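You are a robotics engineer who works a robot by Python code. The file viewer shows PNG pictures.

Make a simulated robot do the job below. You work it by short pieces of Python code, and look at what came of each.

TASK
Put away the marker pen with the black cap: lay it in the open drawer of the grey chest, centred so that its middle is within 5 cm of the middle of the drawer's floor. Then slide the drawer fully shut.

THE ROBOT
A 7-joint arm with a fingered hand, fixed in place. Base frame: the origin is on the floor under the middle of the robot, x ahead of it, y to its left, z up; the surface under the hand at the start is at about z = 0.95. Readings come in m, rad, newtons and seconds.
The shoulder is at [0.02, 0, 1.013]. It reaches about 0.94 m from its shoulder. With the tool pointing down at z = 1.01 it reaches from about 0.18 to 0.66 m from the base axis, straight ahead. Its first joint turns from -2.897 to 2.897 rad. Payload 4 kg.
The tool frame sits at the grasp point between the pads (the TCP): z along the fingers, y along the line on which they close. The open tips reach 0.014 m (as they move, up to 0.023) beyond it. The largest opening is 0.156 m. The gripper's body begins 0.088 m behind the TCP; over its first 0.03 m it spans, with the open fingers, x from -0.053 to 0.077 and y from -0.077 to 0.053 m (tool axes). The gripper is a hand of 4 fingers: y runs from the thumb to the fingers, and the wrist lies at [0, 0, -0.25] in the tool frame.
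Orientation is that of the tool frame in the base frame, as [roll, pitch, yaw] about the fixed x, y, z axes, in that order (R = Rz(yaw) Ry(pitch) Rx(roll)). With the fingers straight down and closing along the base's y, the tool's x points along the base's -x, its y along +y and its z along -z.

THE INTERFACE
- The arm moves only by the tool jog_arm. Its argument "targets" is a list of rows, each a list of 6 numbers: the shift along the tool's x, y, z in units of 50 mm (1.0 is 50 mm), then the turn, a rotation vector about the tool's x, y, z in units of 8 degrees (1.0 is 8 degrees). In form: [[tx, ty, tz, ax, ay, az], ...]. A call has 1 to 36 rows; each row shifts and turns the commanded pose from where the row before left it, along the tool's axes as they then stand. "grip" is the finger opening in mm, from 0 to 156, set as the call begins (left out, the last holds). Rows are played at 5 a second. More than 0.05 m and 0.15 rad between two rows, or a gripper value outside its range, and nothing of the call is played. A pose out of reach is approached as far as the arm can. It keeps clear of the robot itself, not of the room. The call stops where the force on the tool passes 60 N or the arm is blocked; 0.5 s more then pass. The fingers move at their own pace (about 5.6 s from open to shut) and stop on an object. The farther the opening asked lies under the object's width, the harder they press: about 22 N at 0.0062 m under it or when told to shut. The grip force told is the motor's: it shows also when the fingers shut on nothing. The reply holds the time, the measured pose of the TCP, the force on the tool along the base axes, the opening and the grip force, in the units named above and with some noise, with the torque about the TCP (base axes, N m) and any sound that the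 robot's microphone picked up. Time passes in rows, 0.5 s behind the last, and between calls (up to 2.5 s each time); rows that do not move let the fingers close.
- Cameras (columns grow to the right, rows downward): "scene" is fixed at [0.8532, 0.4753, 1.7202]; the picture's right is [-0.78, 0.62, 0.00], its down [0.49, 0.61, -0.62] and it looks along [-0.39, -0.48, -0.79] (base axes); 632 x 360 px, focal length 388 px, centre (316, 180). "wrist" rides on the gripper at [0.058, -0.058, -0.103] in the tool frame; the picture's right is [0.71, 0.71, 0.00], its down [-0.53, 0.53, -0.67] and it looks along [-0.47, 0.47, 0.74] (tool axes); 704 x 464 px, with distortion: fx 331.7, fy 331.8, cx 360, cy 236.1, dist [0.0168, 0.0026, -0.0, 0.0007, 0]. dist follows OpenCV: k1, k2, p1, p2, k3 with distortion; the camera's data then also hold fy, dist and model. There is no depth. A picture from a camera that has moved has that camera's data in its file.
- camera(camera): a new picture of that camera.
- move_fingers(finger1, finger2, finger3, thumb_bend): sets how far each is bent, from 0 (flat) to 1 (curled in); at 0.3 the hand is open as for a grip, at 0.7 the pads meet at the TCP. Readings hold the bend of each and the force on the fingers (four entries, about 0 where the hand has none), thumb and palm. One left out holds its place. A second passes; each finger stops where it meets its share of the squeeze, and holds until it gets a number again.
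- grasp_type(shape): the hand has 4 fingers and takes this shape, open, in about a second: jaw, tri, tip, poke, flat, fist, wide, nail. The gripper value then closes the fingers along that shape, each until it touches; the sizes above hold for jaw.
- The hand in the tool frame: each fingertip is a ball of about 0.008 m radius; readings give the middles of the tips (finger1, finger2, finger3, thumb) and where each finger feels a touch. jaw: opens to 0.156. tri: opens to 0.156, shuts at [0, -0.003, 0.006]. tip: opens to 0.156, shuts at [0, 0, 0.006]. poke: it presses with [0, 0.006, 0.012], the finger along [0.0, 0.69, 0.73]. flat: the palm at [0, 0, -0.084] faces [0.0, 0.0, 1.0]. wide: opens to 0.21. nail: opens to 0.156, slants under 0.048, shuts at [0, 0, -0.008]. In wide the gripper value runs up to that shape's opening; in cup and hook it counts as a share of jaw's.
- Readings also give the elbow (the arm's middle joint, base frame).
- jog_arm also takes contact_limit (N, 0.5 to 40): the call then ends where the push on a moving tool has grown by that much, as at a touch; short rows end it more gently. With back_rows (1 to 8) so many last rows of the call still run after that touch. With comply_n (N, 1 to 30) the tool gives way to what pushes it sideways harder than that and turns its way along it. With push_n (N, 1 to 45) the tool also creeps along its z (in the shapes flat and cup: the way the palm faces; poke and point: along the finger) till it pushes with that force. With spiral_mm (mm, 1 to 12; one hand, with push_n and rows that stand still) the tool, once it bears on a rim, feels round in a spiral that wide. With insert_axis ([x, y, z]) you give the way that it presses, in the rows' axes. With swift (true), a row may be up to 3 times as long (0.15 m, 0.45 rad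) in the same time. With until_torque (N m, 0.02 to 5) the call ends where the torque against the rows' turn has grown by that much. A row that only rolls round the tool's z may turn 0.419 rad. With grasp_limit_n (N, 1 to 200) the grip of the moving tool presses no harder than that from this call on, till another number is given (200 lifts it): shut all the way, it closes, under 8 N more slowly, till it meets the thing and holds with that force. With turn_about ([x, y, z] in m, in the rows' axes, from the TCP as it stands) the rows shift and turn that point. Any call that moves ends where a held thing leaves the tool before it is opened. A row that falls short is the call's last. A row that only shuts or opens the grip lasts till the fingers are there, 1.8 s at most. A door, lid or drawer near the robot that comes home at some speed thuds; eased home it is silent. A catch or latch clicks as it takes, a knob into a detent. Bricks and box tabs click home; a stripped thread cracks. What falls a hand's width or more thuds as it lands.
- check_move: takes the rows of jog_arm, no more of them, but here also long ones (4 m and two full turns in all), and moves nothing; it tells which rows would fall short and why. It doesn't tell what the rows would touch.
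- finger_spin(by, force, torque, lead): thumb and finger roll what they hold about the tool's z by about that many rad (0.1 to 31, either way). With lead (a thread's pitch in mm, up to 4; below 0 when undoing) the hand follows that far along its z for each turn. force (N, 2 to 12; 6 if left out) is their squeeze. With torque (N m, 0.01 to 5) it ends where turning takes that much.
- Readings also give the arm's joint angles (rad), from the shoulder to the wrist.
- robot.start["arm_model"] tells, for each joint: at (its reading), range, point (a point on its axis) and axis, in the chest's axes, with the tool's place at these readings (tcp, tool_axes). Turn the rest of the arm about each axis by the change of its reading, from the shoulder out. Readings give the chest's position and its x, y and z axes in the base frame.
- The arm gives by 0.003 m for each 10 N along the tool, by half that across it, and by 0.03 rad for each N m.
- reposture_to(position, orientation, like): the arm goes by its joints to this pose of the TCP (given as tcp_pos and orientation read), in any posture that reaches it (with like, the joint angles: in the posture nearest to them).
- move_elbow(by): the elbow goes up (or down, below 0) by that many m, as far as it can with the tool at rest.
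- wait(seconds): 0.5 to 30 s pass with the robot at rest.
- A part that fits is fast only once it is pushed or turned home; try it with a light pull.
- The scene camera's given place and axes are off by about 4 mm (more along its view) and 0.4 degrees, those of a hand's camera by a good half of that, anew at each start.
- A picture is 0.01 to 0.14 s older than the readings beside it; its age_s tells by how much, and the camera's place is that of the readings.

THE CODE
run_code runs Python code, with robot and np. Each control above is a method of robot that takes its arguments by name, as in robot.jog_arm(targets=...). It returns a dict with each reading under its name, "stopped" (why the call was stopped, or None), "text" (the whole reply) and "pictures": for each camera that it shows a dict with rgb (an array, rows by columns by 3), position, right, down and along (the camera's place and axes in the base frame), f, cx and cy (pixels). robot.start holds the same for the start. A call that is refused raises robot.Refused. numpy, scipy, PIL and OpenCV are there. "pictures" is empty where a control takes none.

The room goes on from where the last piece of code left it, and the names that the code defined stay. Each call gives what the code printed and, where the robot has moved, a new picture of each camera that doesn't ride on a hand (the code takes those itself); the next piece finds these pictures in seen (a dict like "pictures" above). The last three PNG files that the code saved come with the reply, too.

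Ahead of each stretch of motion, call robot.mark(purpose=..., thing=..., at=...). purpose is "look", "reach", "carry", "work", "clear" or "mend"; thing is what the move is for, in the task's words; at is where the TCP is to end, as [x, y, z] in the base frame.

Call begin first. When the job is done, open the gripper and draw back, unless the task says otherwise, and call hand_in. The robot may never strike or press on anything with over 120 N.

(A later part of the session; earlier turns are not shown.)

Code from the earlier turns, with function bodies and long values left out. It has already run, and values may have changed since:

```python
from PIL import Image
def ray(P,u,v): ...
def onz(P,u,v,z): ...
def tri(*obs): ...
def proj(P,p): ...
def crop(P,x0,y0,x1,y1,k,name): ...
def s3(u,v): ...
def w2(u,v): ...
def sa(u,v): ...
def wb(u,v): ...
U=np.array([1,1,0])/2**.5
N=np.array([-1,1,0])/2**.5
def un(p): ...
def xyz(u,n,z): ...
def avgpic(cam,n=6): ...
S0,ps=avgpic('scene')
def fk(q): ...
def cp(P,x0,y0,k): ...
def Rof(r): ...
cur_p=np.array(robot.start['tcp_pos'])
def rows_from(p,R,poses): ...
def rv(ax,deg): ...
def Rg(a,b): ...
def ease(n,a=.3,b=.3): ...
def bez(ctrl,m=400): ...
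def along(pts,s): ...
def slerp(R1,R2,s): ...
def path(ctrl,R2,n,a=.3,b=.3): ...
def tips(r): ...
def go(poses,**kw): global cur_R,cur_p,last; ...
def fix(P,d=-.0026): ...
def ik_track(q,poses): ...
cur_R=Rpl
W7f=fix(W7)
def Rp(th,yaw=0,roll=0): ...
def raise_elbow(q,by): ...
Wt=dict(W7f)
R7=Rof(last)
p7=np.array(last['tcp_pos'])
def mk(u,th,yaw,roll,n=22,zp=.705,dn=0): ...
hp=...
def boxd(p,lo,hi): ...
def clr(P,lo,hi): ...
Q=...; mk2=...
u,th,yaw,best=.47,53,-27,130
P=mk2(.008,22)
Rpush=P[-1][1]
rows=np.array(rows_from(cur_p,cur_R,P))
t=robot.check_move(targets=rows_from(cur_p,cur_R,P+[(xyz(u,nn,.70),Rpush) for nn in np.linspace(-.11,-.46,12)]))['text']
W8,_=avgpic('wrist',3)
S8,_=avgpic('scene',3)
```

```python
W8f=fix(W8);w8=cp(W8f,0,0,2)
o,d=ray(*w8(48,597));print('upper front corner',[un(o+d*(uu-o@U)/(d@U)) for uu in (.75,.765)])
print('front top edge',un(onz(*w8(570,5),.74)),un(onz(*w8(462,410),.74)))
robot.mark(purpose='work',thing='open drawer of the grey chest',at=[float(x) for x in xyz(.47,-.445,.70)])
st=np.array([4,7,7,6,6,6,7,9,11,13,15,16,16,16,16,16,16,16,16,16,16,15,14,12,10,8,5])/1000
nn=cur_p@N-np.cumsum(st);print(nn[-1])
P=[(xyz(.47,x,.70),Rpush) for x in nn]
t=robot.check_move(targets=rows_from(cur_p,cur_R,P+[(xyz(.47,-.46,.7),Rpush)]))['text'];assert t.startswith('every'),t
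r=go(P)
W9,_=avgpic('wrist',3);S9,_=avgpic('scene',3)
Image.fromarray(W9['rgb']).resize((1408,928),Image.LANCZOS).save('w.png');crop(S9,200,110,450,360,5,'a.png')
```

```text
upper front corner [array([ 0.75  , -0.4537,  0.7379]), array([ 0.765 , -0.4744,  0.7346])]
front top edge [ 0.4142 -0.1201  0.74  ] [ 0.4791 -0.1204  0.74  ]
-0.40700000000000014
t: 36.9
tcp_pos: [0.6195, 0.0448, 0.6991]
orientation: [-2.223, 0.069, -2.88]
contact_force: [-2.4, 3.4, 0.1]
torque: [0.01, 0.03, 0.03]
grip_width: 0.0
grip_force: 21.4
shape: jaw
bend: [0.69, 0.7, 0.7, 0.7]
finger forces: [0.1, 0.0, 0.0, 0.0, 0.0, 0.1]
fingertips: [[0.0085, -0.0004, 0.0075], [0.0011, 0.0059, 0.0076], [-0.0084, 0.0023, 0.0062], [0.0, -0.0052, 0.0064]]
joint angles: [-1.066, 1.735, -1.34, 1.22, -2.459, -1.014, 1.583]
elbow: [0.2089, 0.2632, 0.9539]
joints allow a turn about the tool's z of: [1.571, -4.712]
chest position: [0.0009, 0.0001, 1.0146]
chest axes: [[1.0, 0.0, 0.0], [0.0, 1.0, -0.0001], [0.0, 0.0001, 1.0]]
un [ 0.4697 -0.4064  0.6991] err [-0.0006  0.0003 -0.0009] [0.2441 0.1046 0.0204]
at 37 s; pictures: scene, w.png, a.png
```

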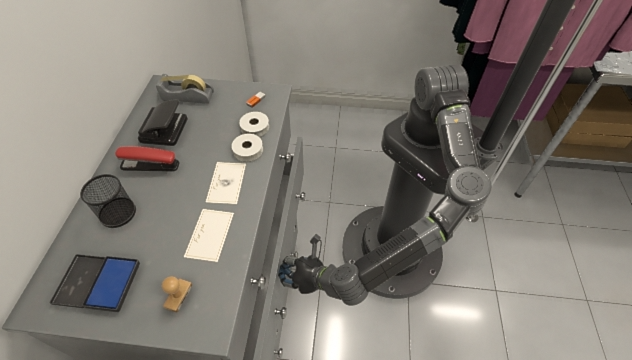

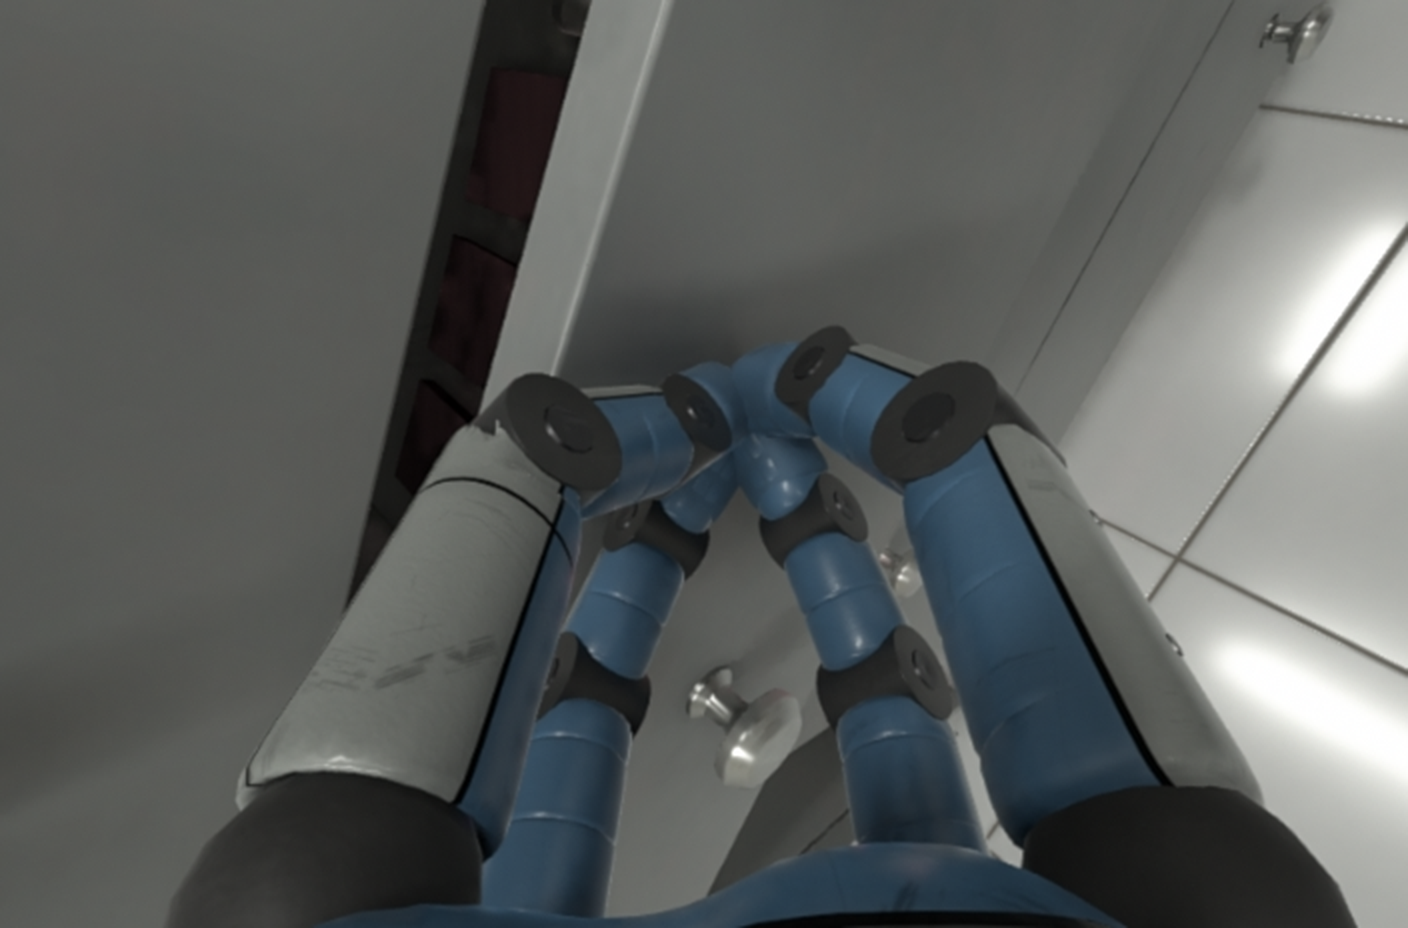

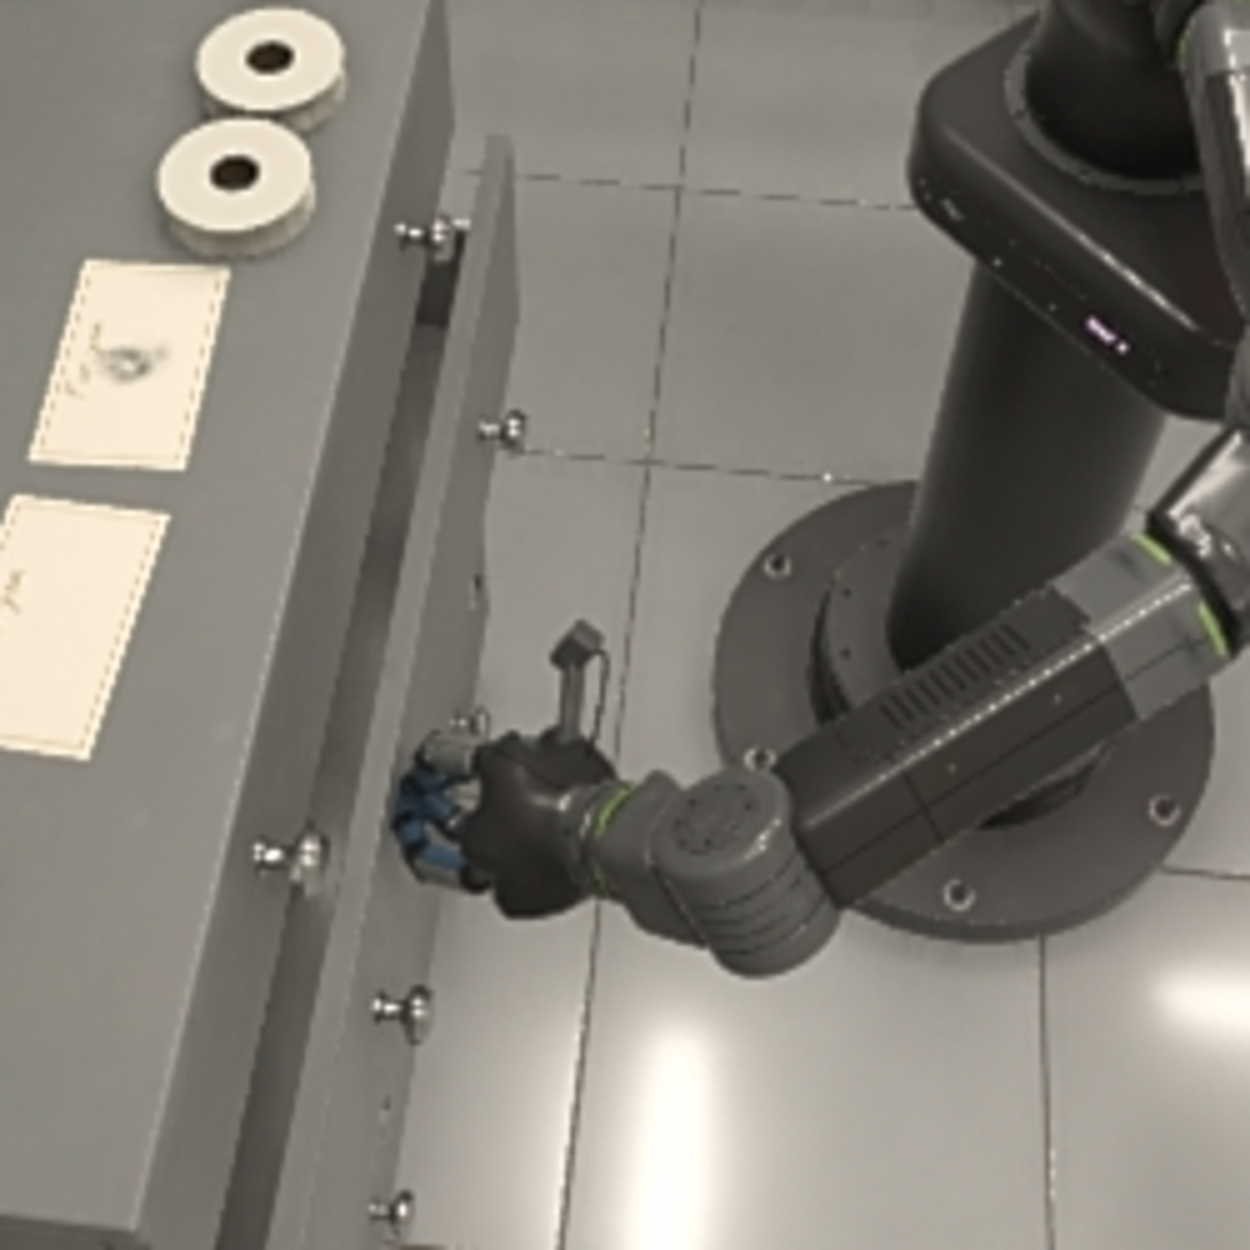

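```python
W9f=fix(W9);w9=cp(W9f,0,0,2)
e=un(onz(*w9(672,5),.732));e0=un(onz(*w8(570,5),.732));print('front edge',e,e0,'upper front',un(onz(*w9(486,5),.735)))
trav=e[1]-e0[1]
print('pink back corner',un(onz(*w9(492,68),.573))-[0,trav,0],un(onz(*w8(471,65),.573)))
print('marker tail',un(onz(*w9(556,14),.573))-[0,trav,0])
g=(np.clip(W9['rgb'][:130,200:340]/70.,0,1)**.7*255).astype(np.uint8);Image.fromarray(g).resize((980,910),Image.BICUBIC).save('b.png')
print(robot.check_move(targets=rows_from(cur_p,cur_R,[(xyz(.47,-.47,.7),Rpush)]))['text'])
```

```text
front edge [ 0.4107 -0.4201  0.732 ] [ 0.4115 -0.1323  0.732 ] upper front [ 0.4163 -0.4622  0.735 ]
pink back corner [ 0.3973 -0.4529  0.573 ] [ 0.398  -0.4557  0.573 ]
marker tail [ 0.3642 -0.4053  0.573 ]
every row is in reach
fingertips at the last pose, as now bent (base frame): [[0.658, -0.008, 0.695], [0.665, -0.002, 0.69], [0.674, -0.002, 0.695], [0.667, -0.008, 0.7]]
at 37 s; pictures: scene, b.png
```

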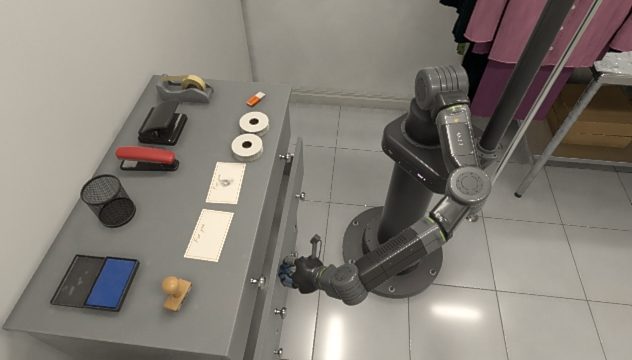

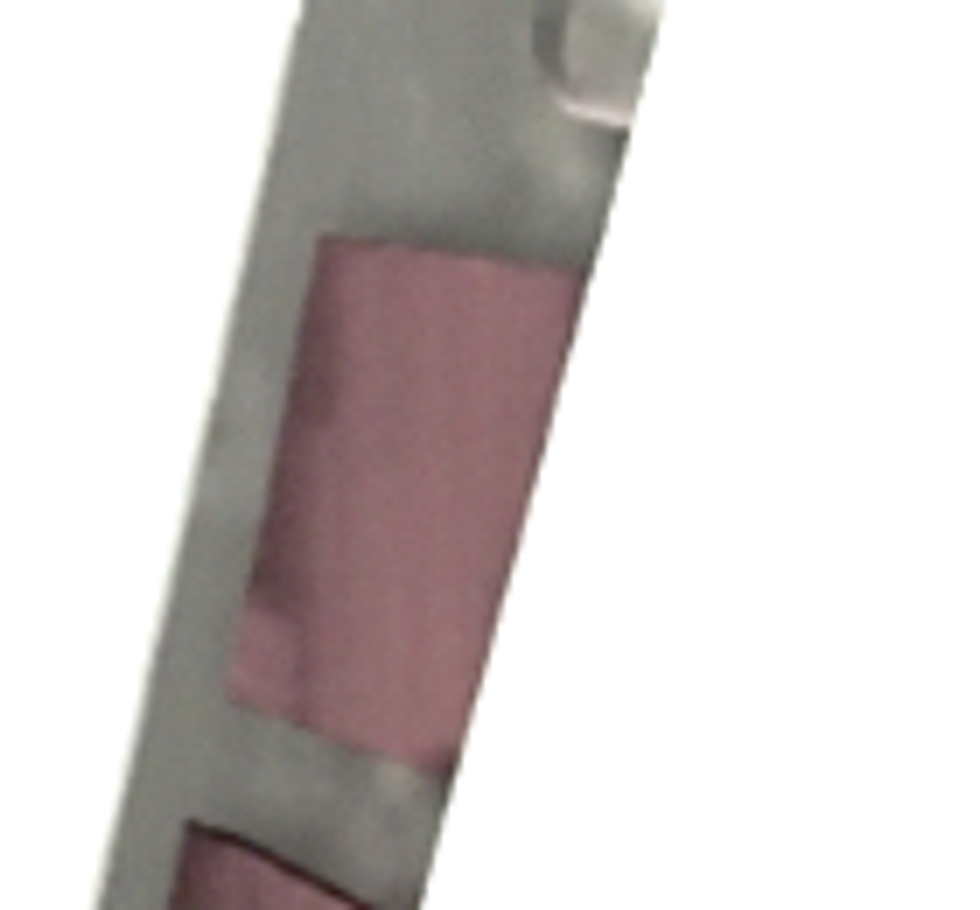

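```python
st=np.array([3,4,4.5,4.5,4.5,4.5,4,3.5,3,2.5]+[2]*10)/1000
nn=cur_p@N-np.cumsum(st);print(nn[-1])
r=go([(xyz(.47,x,.70),Rpush) for x in nn],contact_limit=10)
W10,_=avgpic('wrist',3);S10,_=avgpic('scene',3)
Image.fromarray(W10['rgb']).resize((1408,928),Image.LANCZOS).save('w.png');crop(S10,200,110,450,360,5,'a.png')
```

```text
-0.4650000000000001
t: 40.3
tcp_pos: [0.6468, 0.0159, 0.6993]
orientation: [-2.222, 0.071, -2.883]
contact_force: [0.6, 0.4, 0.2]
torque: [-0.04, -0.01, -0.02]
grip_width: 0.0
grip_force: 22.1
shape: jaw
bend: [0.69, 0.7, 0.7, 0.7]
finger forces: [0.0, 0.0, 0.0, 0.1, 0.0, 0.0]
fingertips: [[0.0091, 0.0005, 0.0065], [0.0018, 0.0063, 0.0073], [-0.0084, 0.0023, 0.0062], [-0.0001, -0.0043, 0.0063]]
joint angles: [-0.955, 1.747, -1.36, 1.126, -2.463, -1.005, 1.566]
elbow: [0.2336, 0.2414, 0.9467]
joints allow a turn about the tool's z of: [1.571, -4.712]
chest position: [0.0009, -0.0, 1.0146]
chest axes: [[1.0, 0.0, 0.0], [0.0, 1.0, 0.0], [0.0, 0.0, 1.0]]
heard: click
stopped in row 14: the force on the tool changed by as much as was asked; the commanded pose now lies on the row's line, as far along as the tool got
un [ 0.4686 -0.4461  0.6993] err [-0.0143  0.0124 -0.0007] [ 0.2185 -0.0212 -0.1553]
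at 40 s; pictures: scene, w.png, a.png
```

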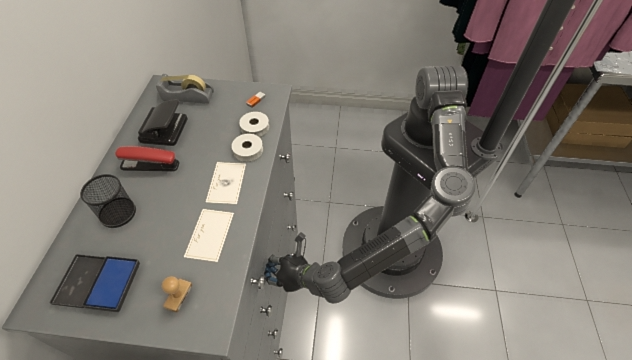

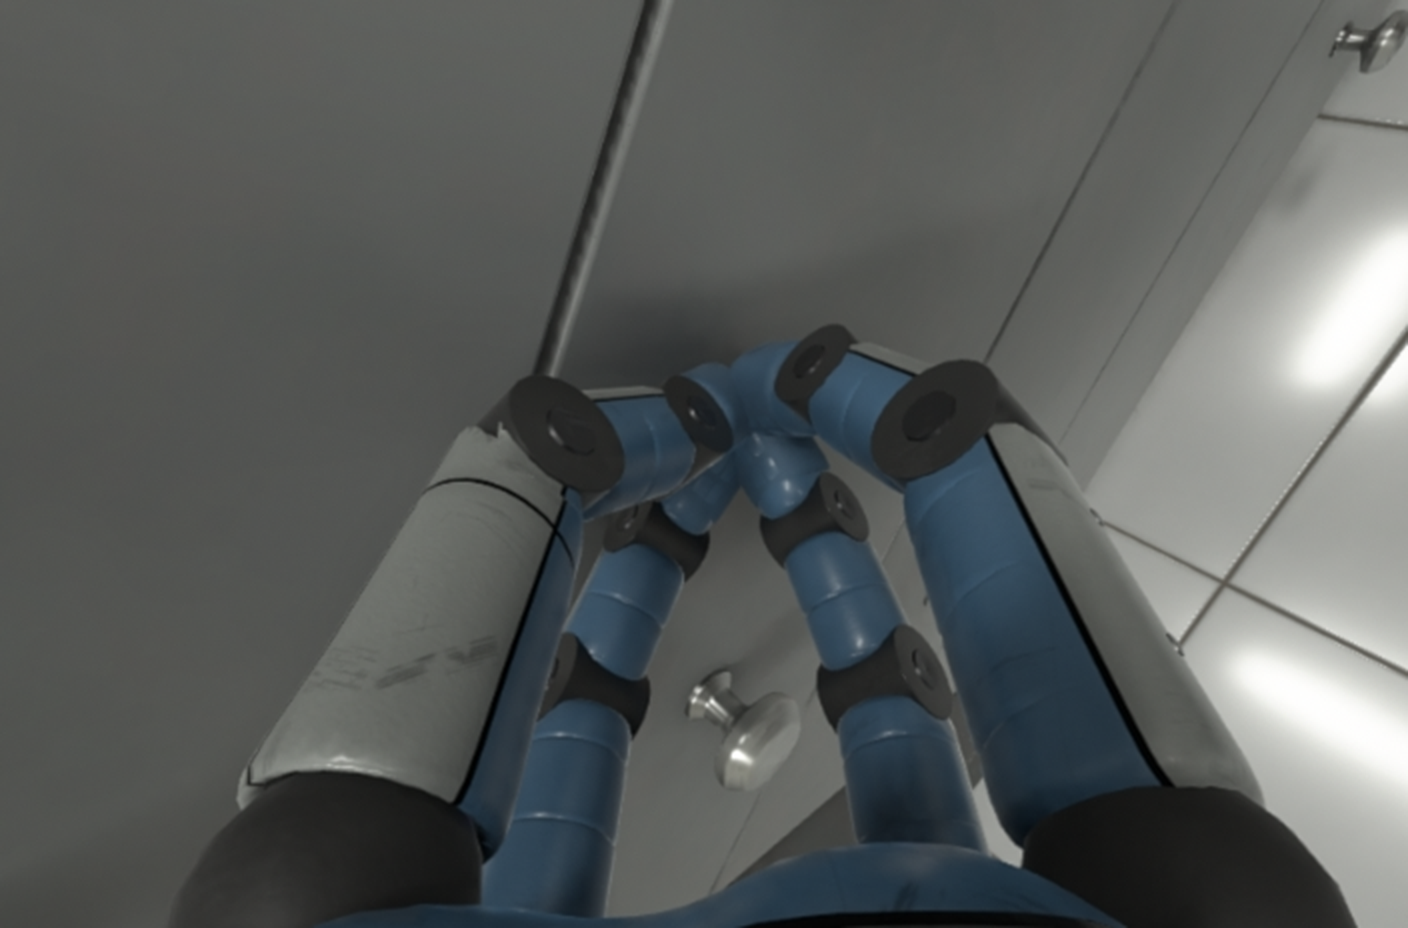

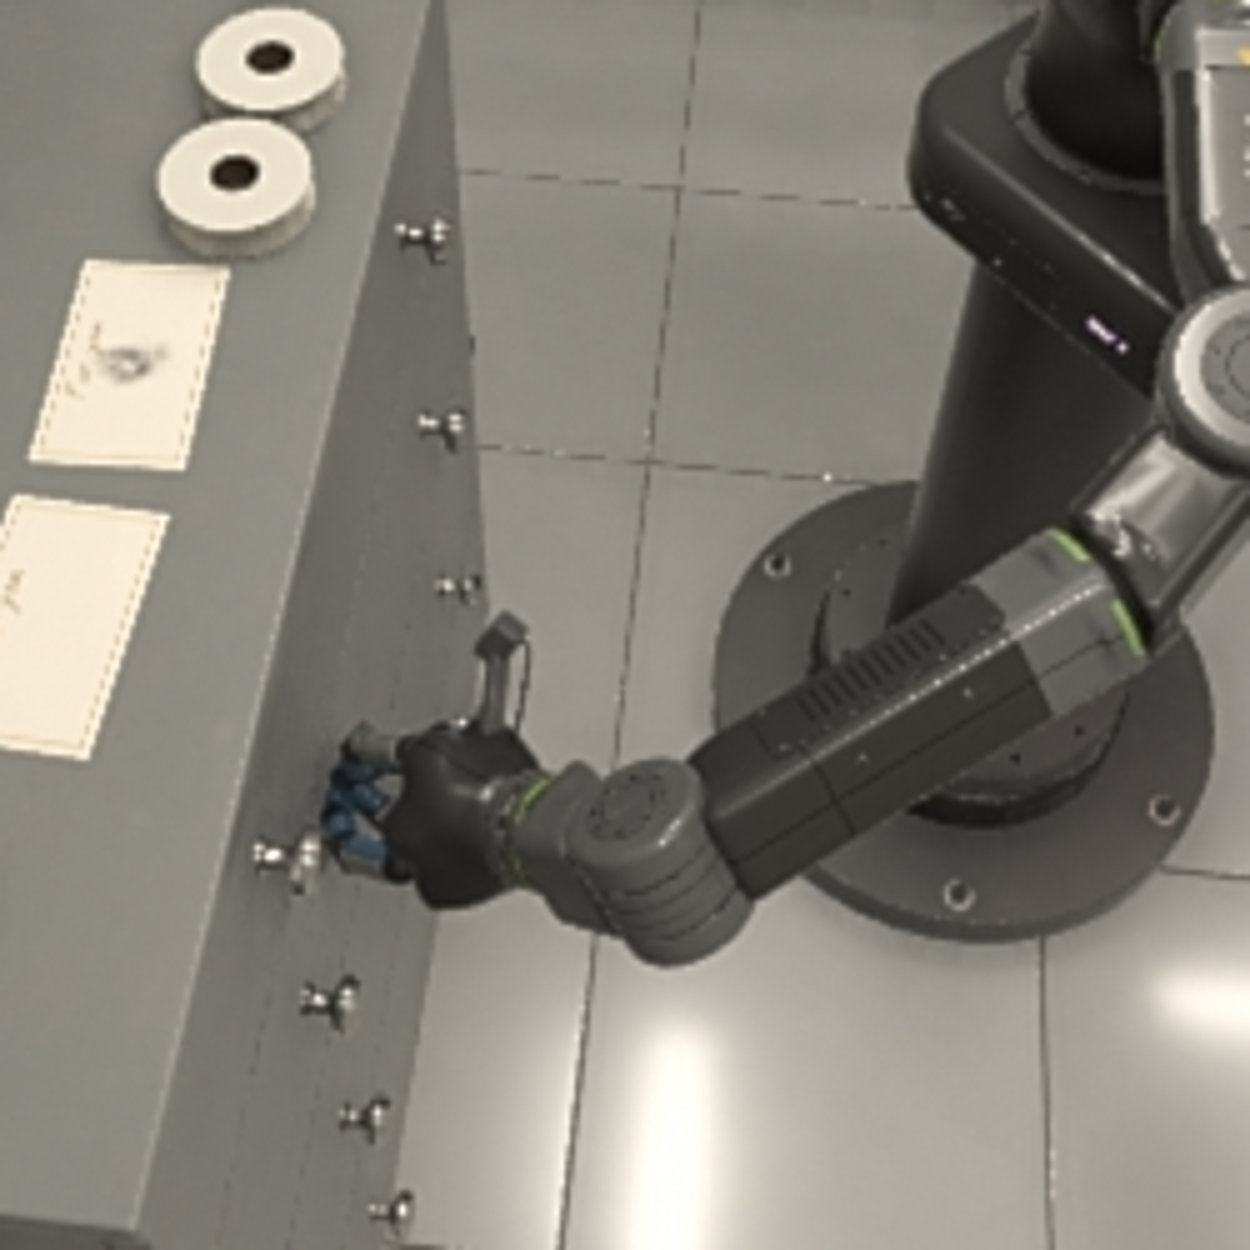

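```python
cur_R=Rpush
pe=xyz(.47,-.27,.78)
P=path([cur_p+N*.07,pe],Rpush,14,.08,.4)
t=robot.check_move(targets=rows_from(cur_p,cur_R,P))['text'];assert t.startswith('every'),t
robot.mark(purpose='clear',thing='drawer of the grey chest',at=[float(x) for x in pe])
r=go(P,grip=90)
W11,_=avgpic('wrist',3);S11,_=avgpic('scene',5)
Image.fromarray(W11['rgb']).resize((1408,928),Image.LANCZOS).save('w.png')
Image.fromarray(np.hstack([S0['rgb'][60:,:320],S11['rgb'][60:,:320]])).resize((1920,900),Image.LANCZOS).save('s.png')
```

```text
t: 43.4
tcp_pos: [0.5246, 0.1425, 0.7808]
orientation: [-2.222, 0.071, -2.883]
contact_force: [-0.8, 0.0, -0.1]
torque: [-0.01, 0.0, 0.02]
grip_width: 0.0897
grip_force: 0.0
shape: jaw
bend: [0.47, 0.47, 0.47, 0.47]
finger forces: [0.0, 0.0, 0.0, 0.1, 0.0, 0.1]
fingertips: [[0.0522, 0.0, 0.0058], [0.0003, 0.053, 0.0056], [-0.0543, 0.0004, 0.0059], [0.0005, -0.0531, 0.006]]
joint angles: [-1.429, 1.606, -1.4, 1.487, -2.485, -1.168, 1.573]
elbow: [0.1005, 0.3173, 0.996]
joints allow a turn about the tool's z of: [1.571, -4.712]
chest position: [0.0009, -0.0, 1.0146]
chest axes: [[1.0, 0.0, 0.0], [0.0, 1.0, 0.0], [0.0, 0.0, 1.0]]
un [ 0.4717 -0.2702  0.7808] err [0.0013 0.0011 0.0008] [ 0.2185 -0.0212 -0.1553]
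at 43 s; pictures: scene, w.png, s.png
```

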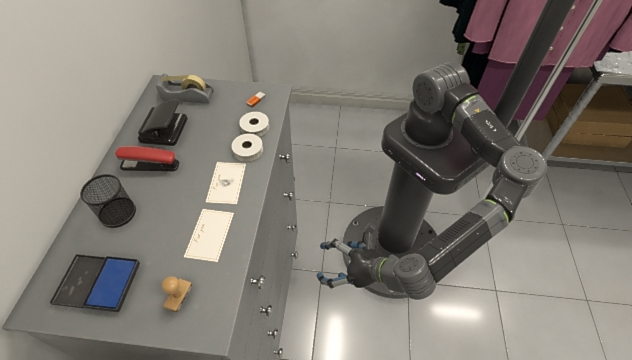

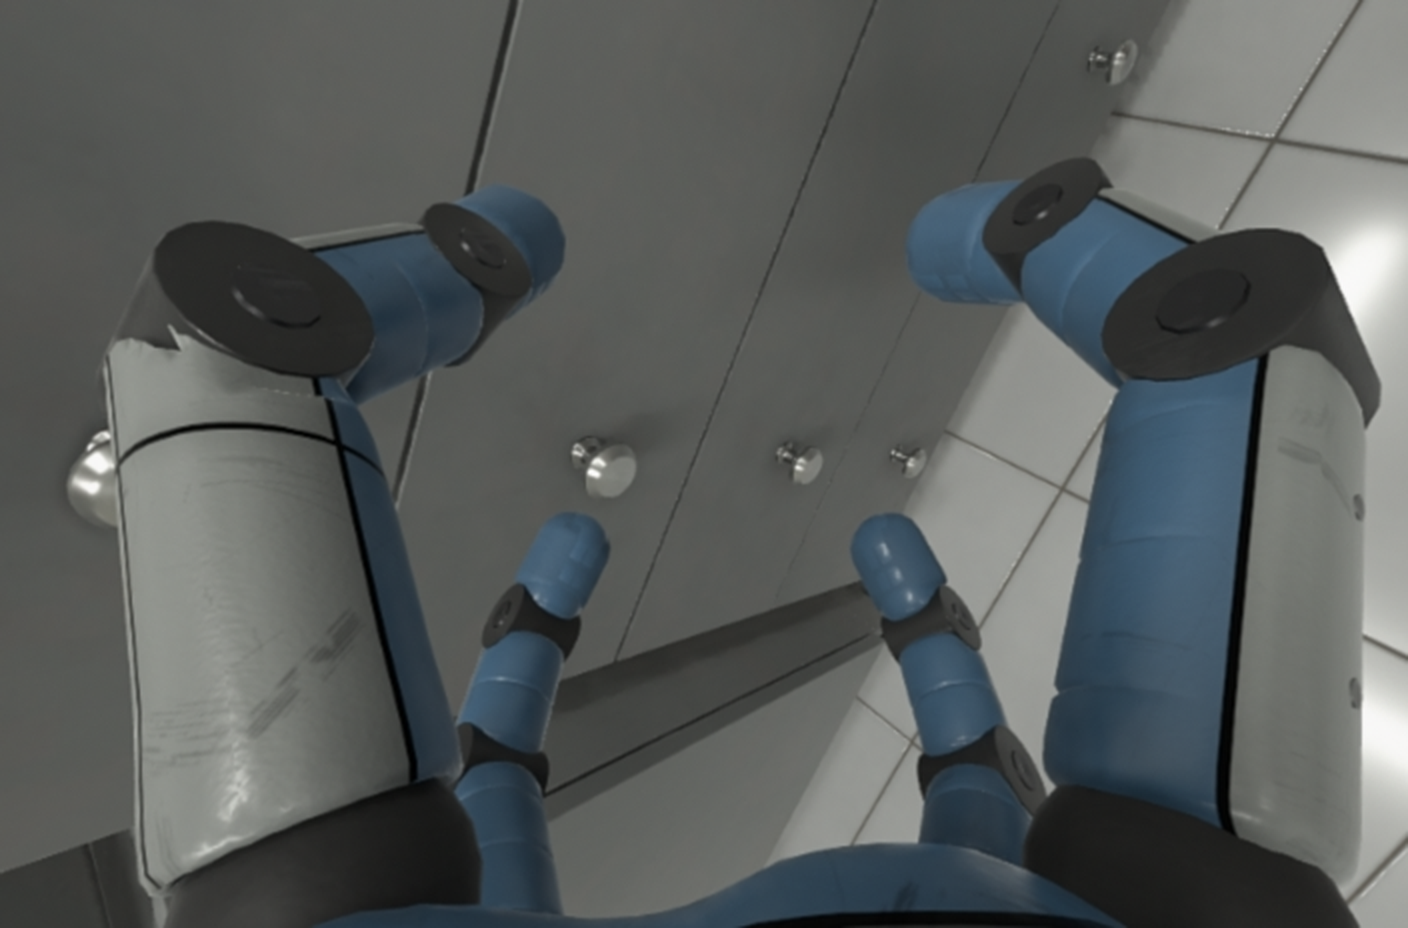

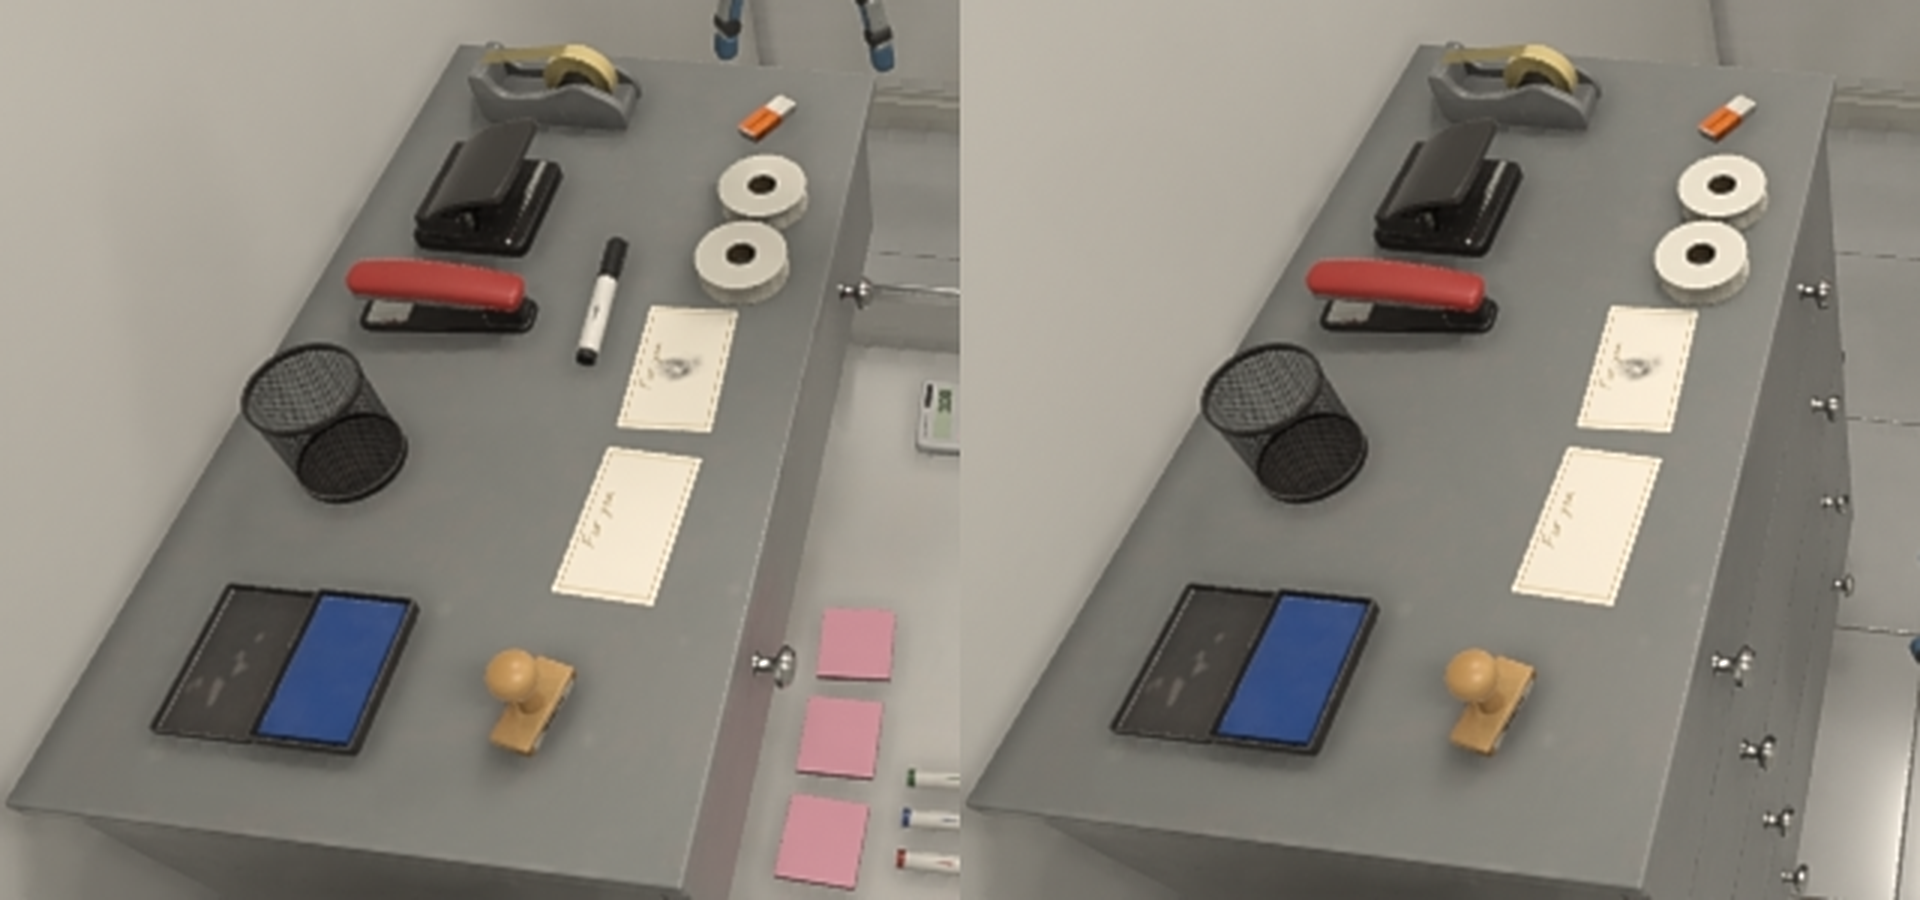

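Request:
hand_in()

```text
Handed in.
```

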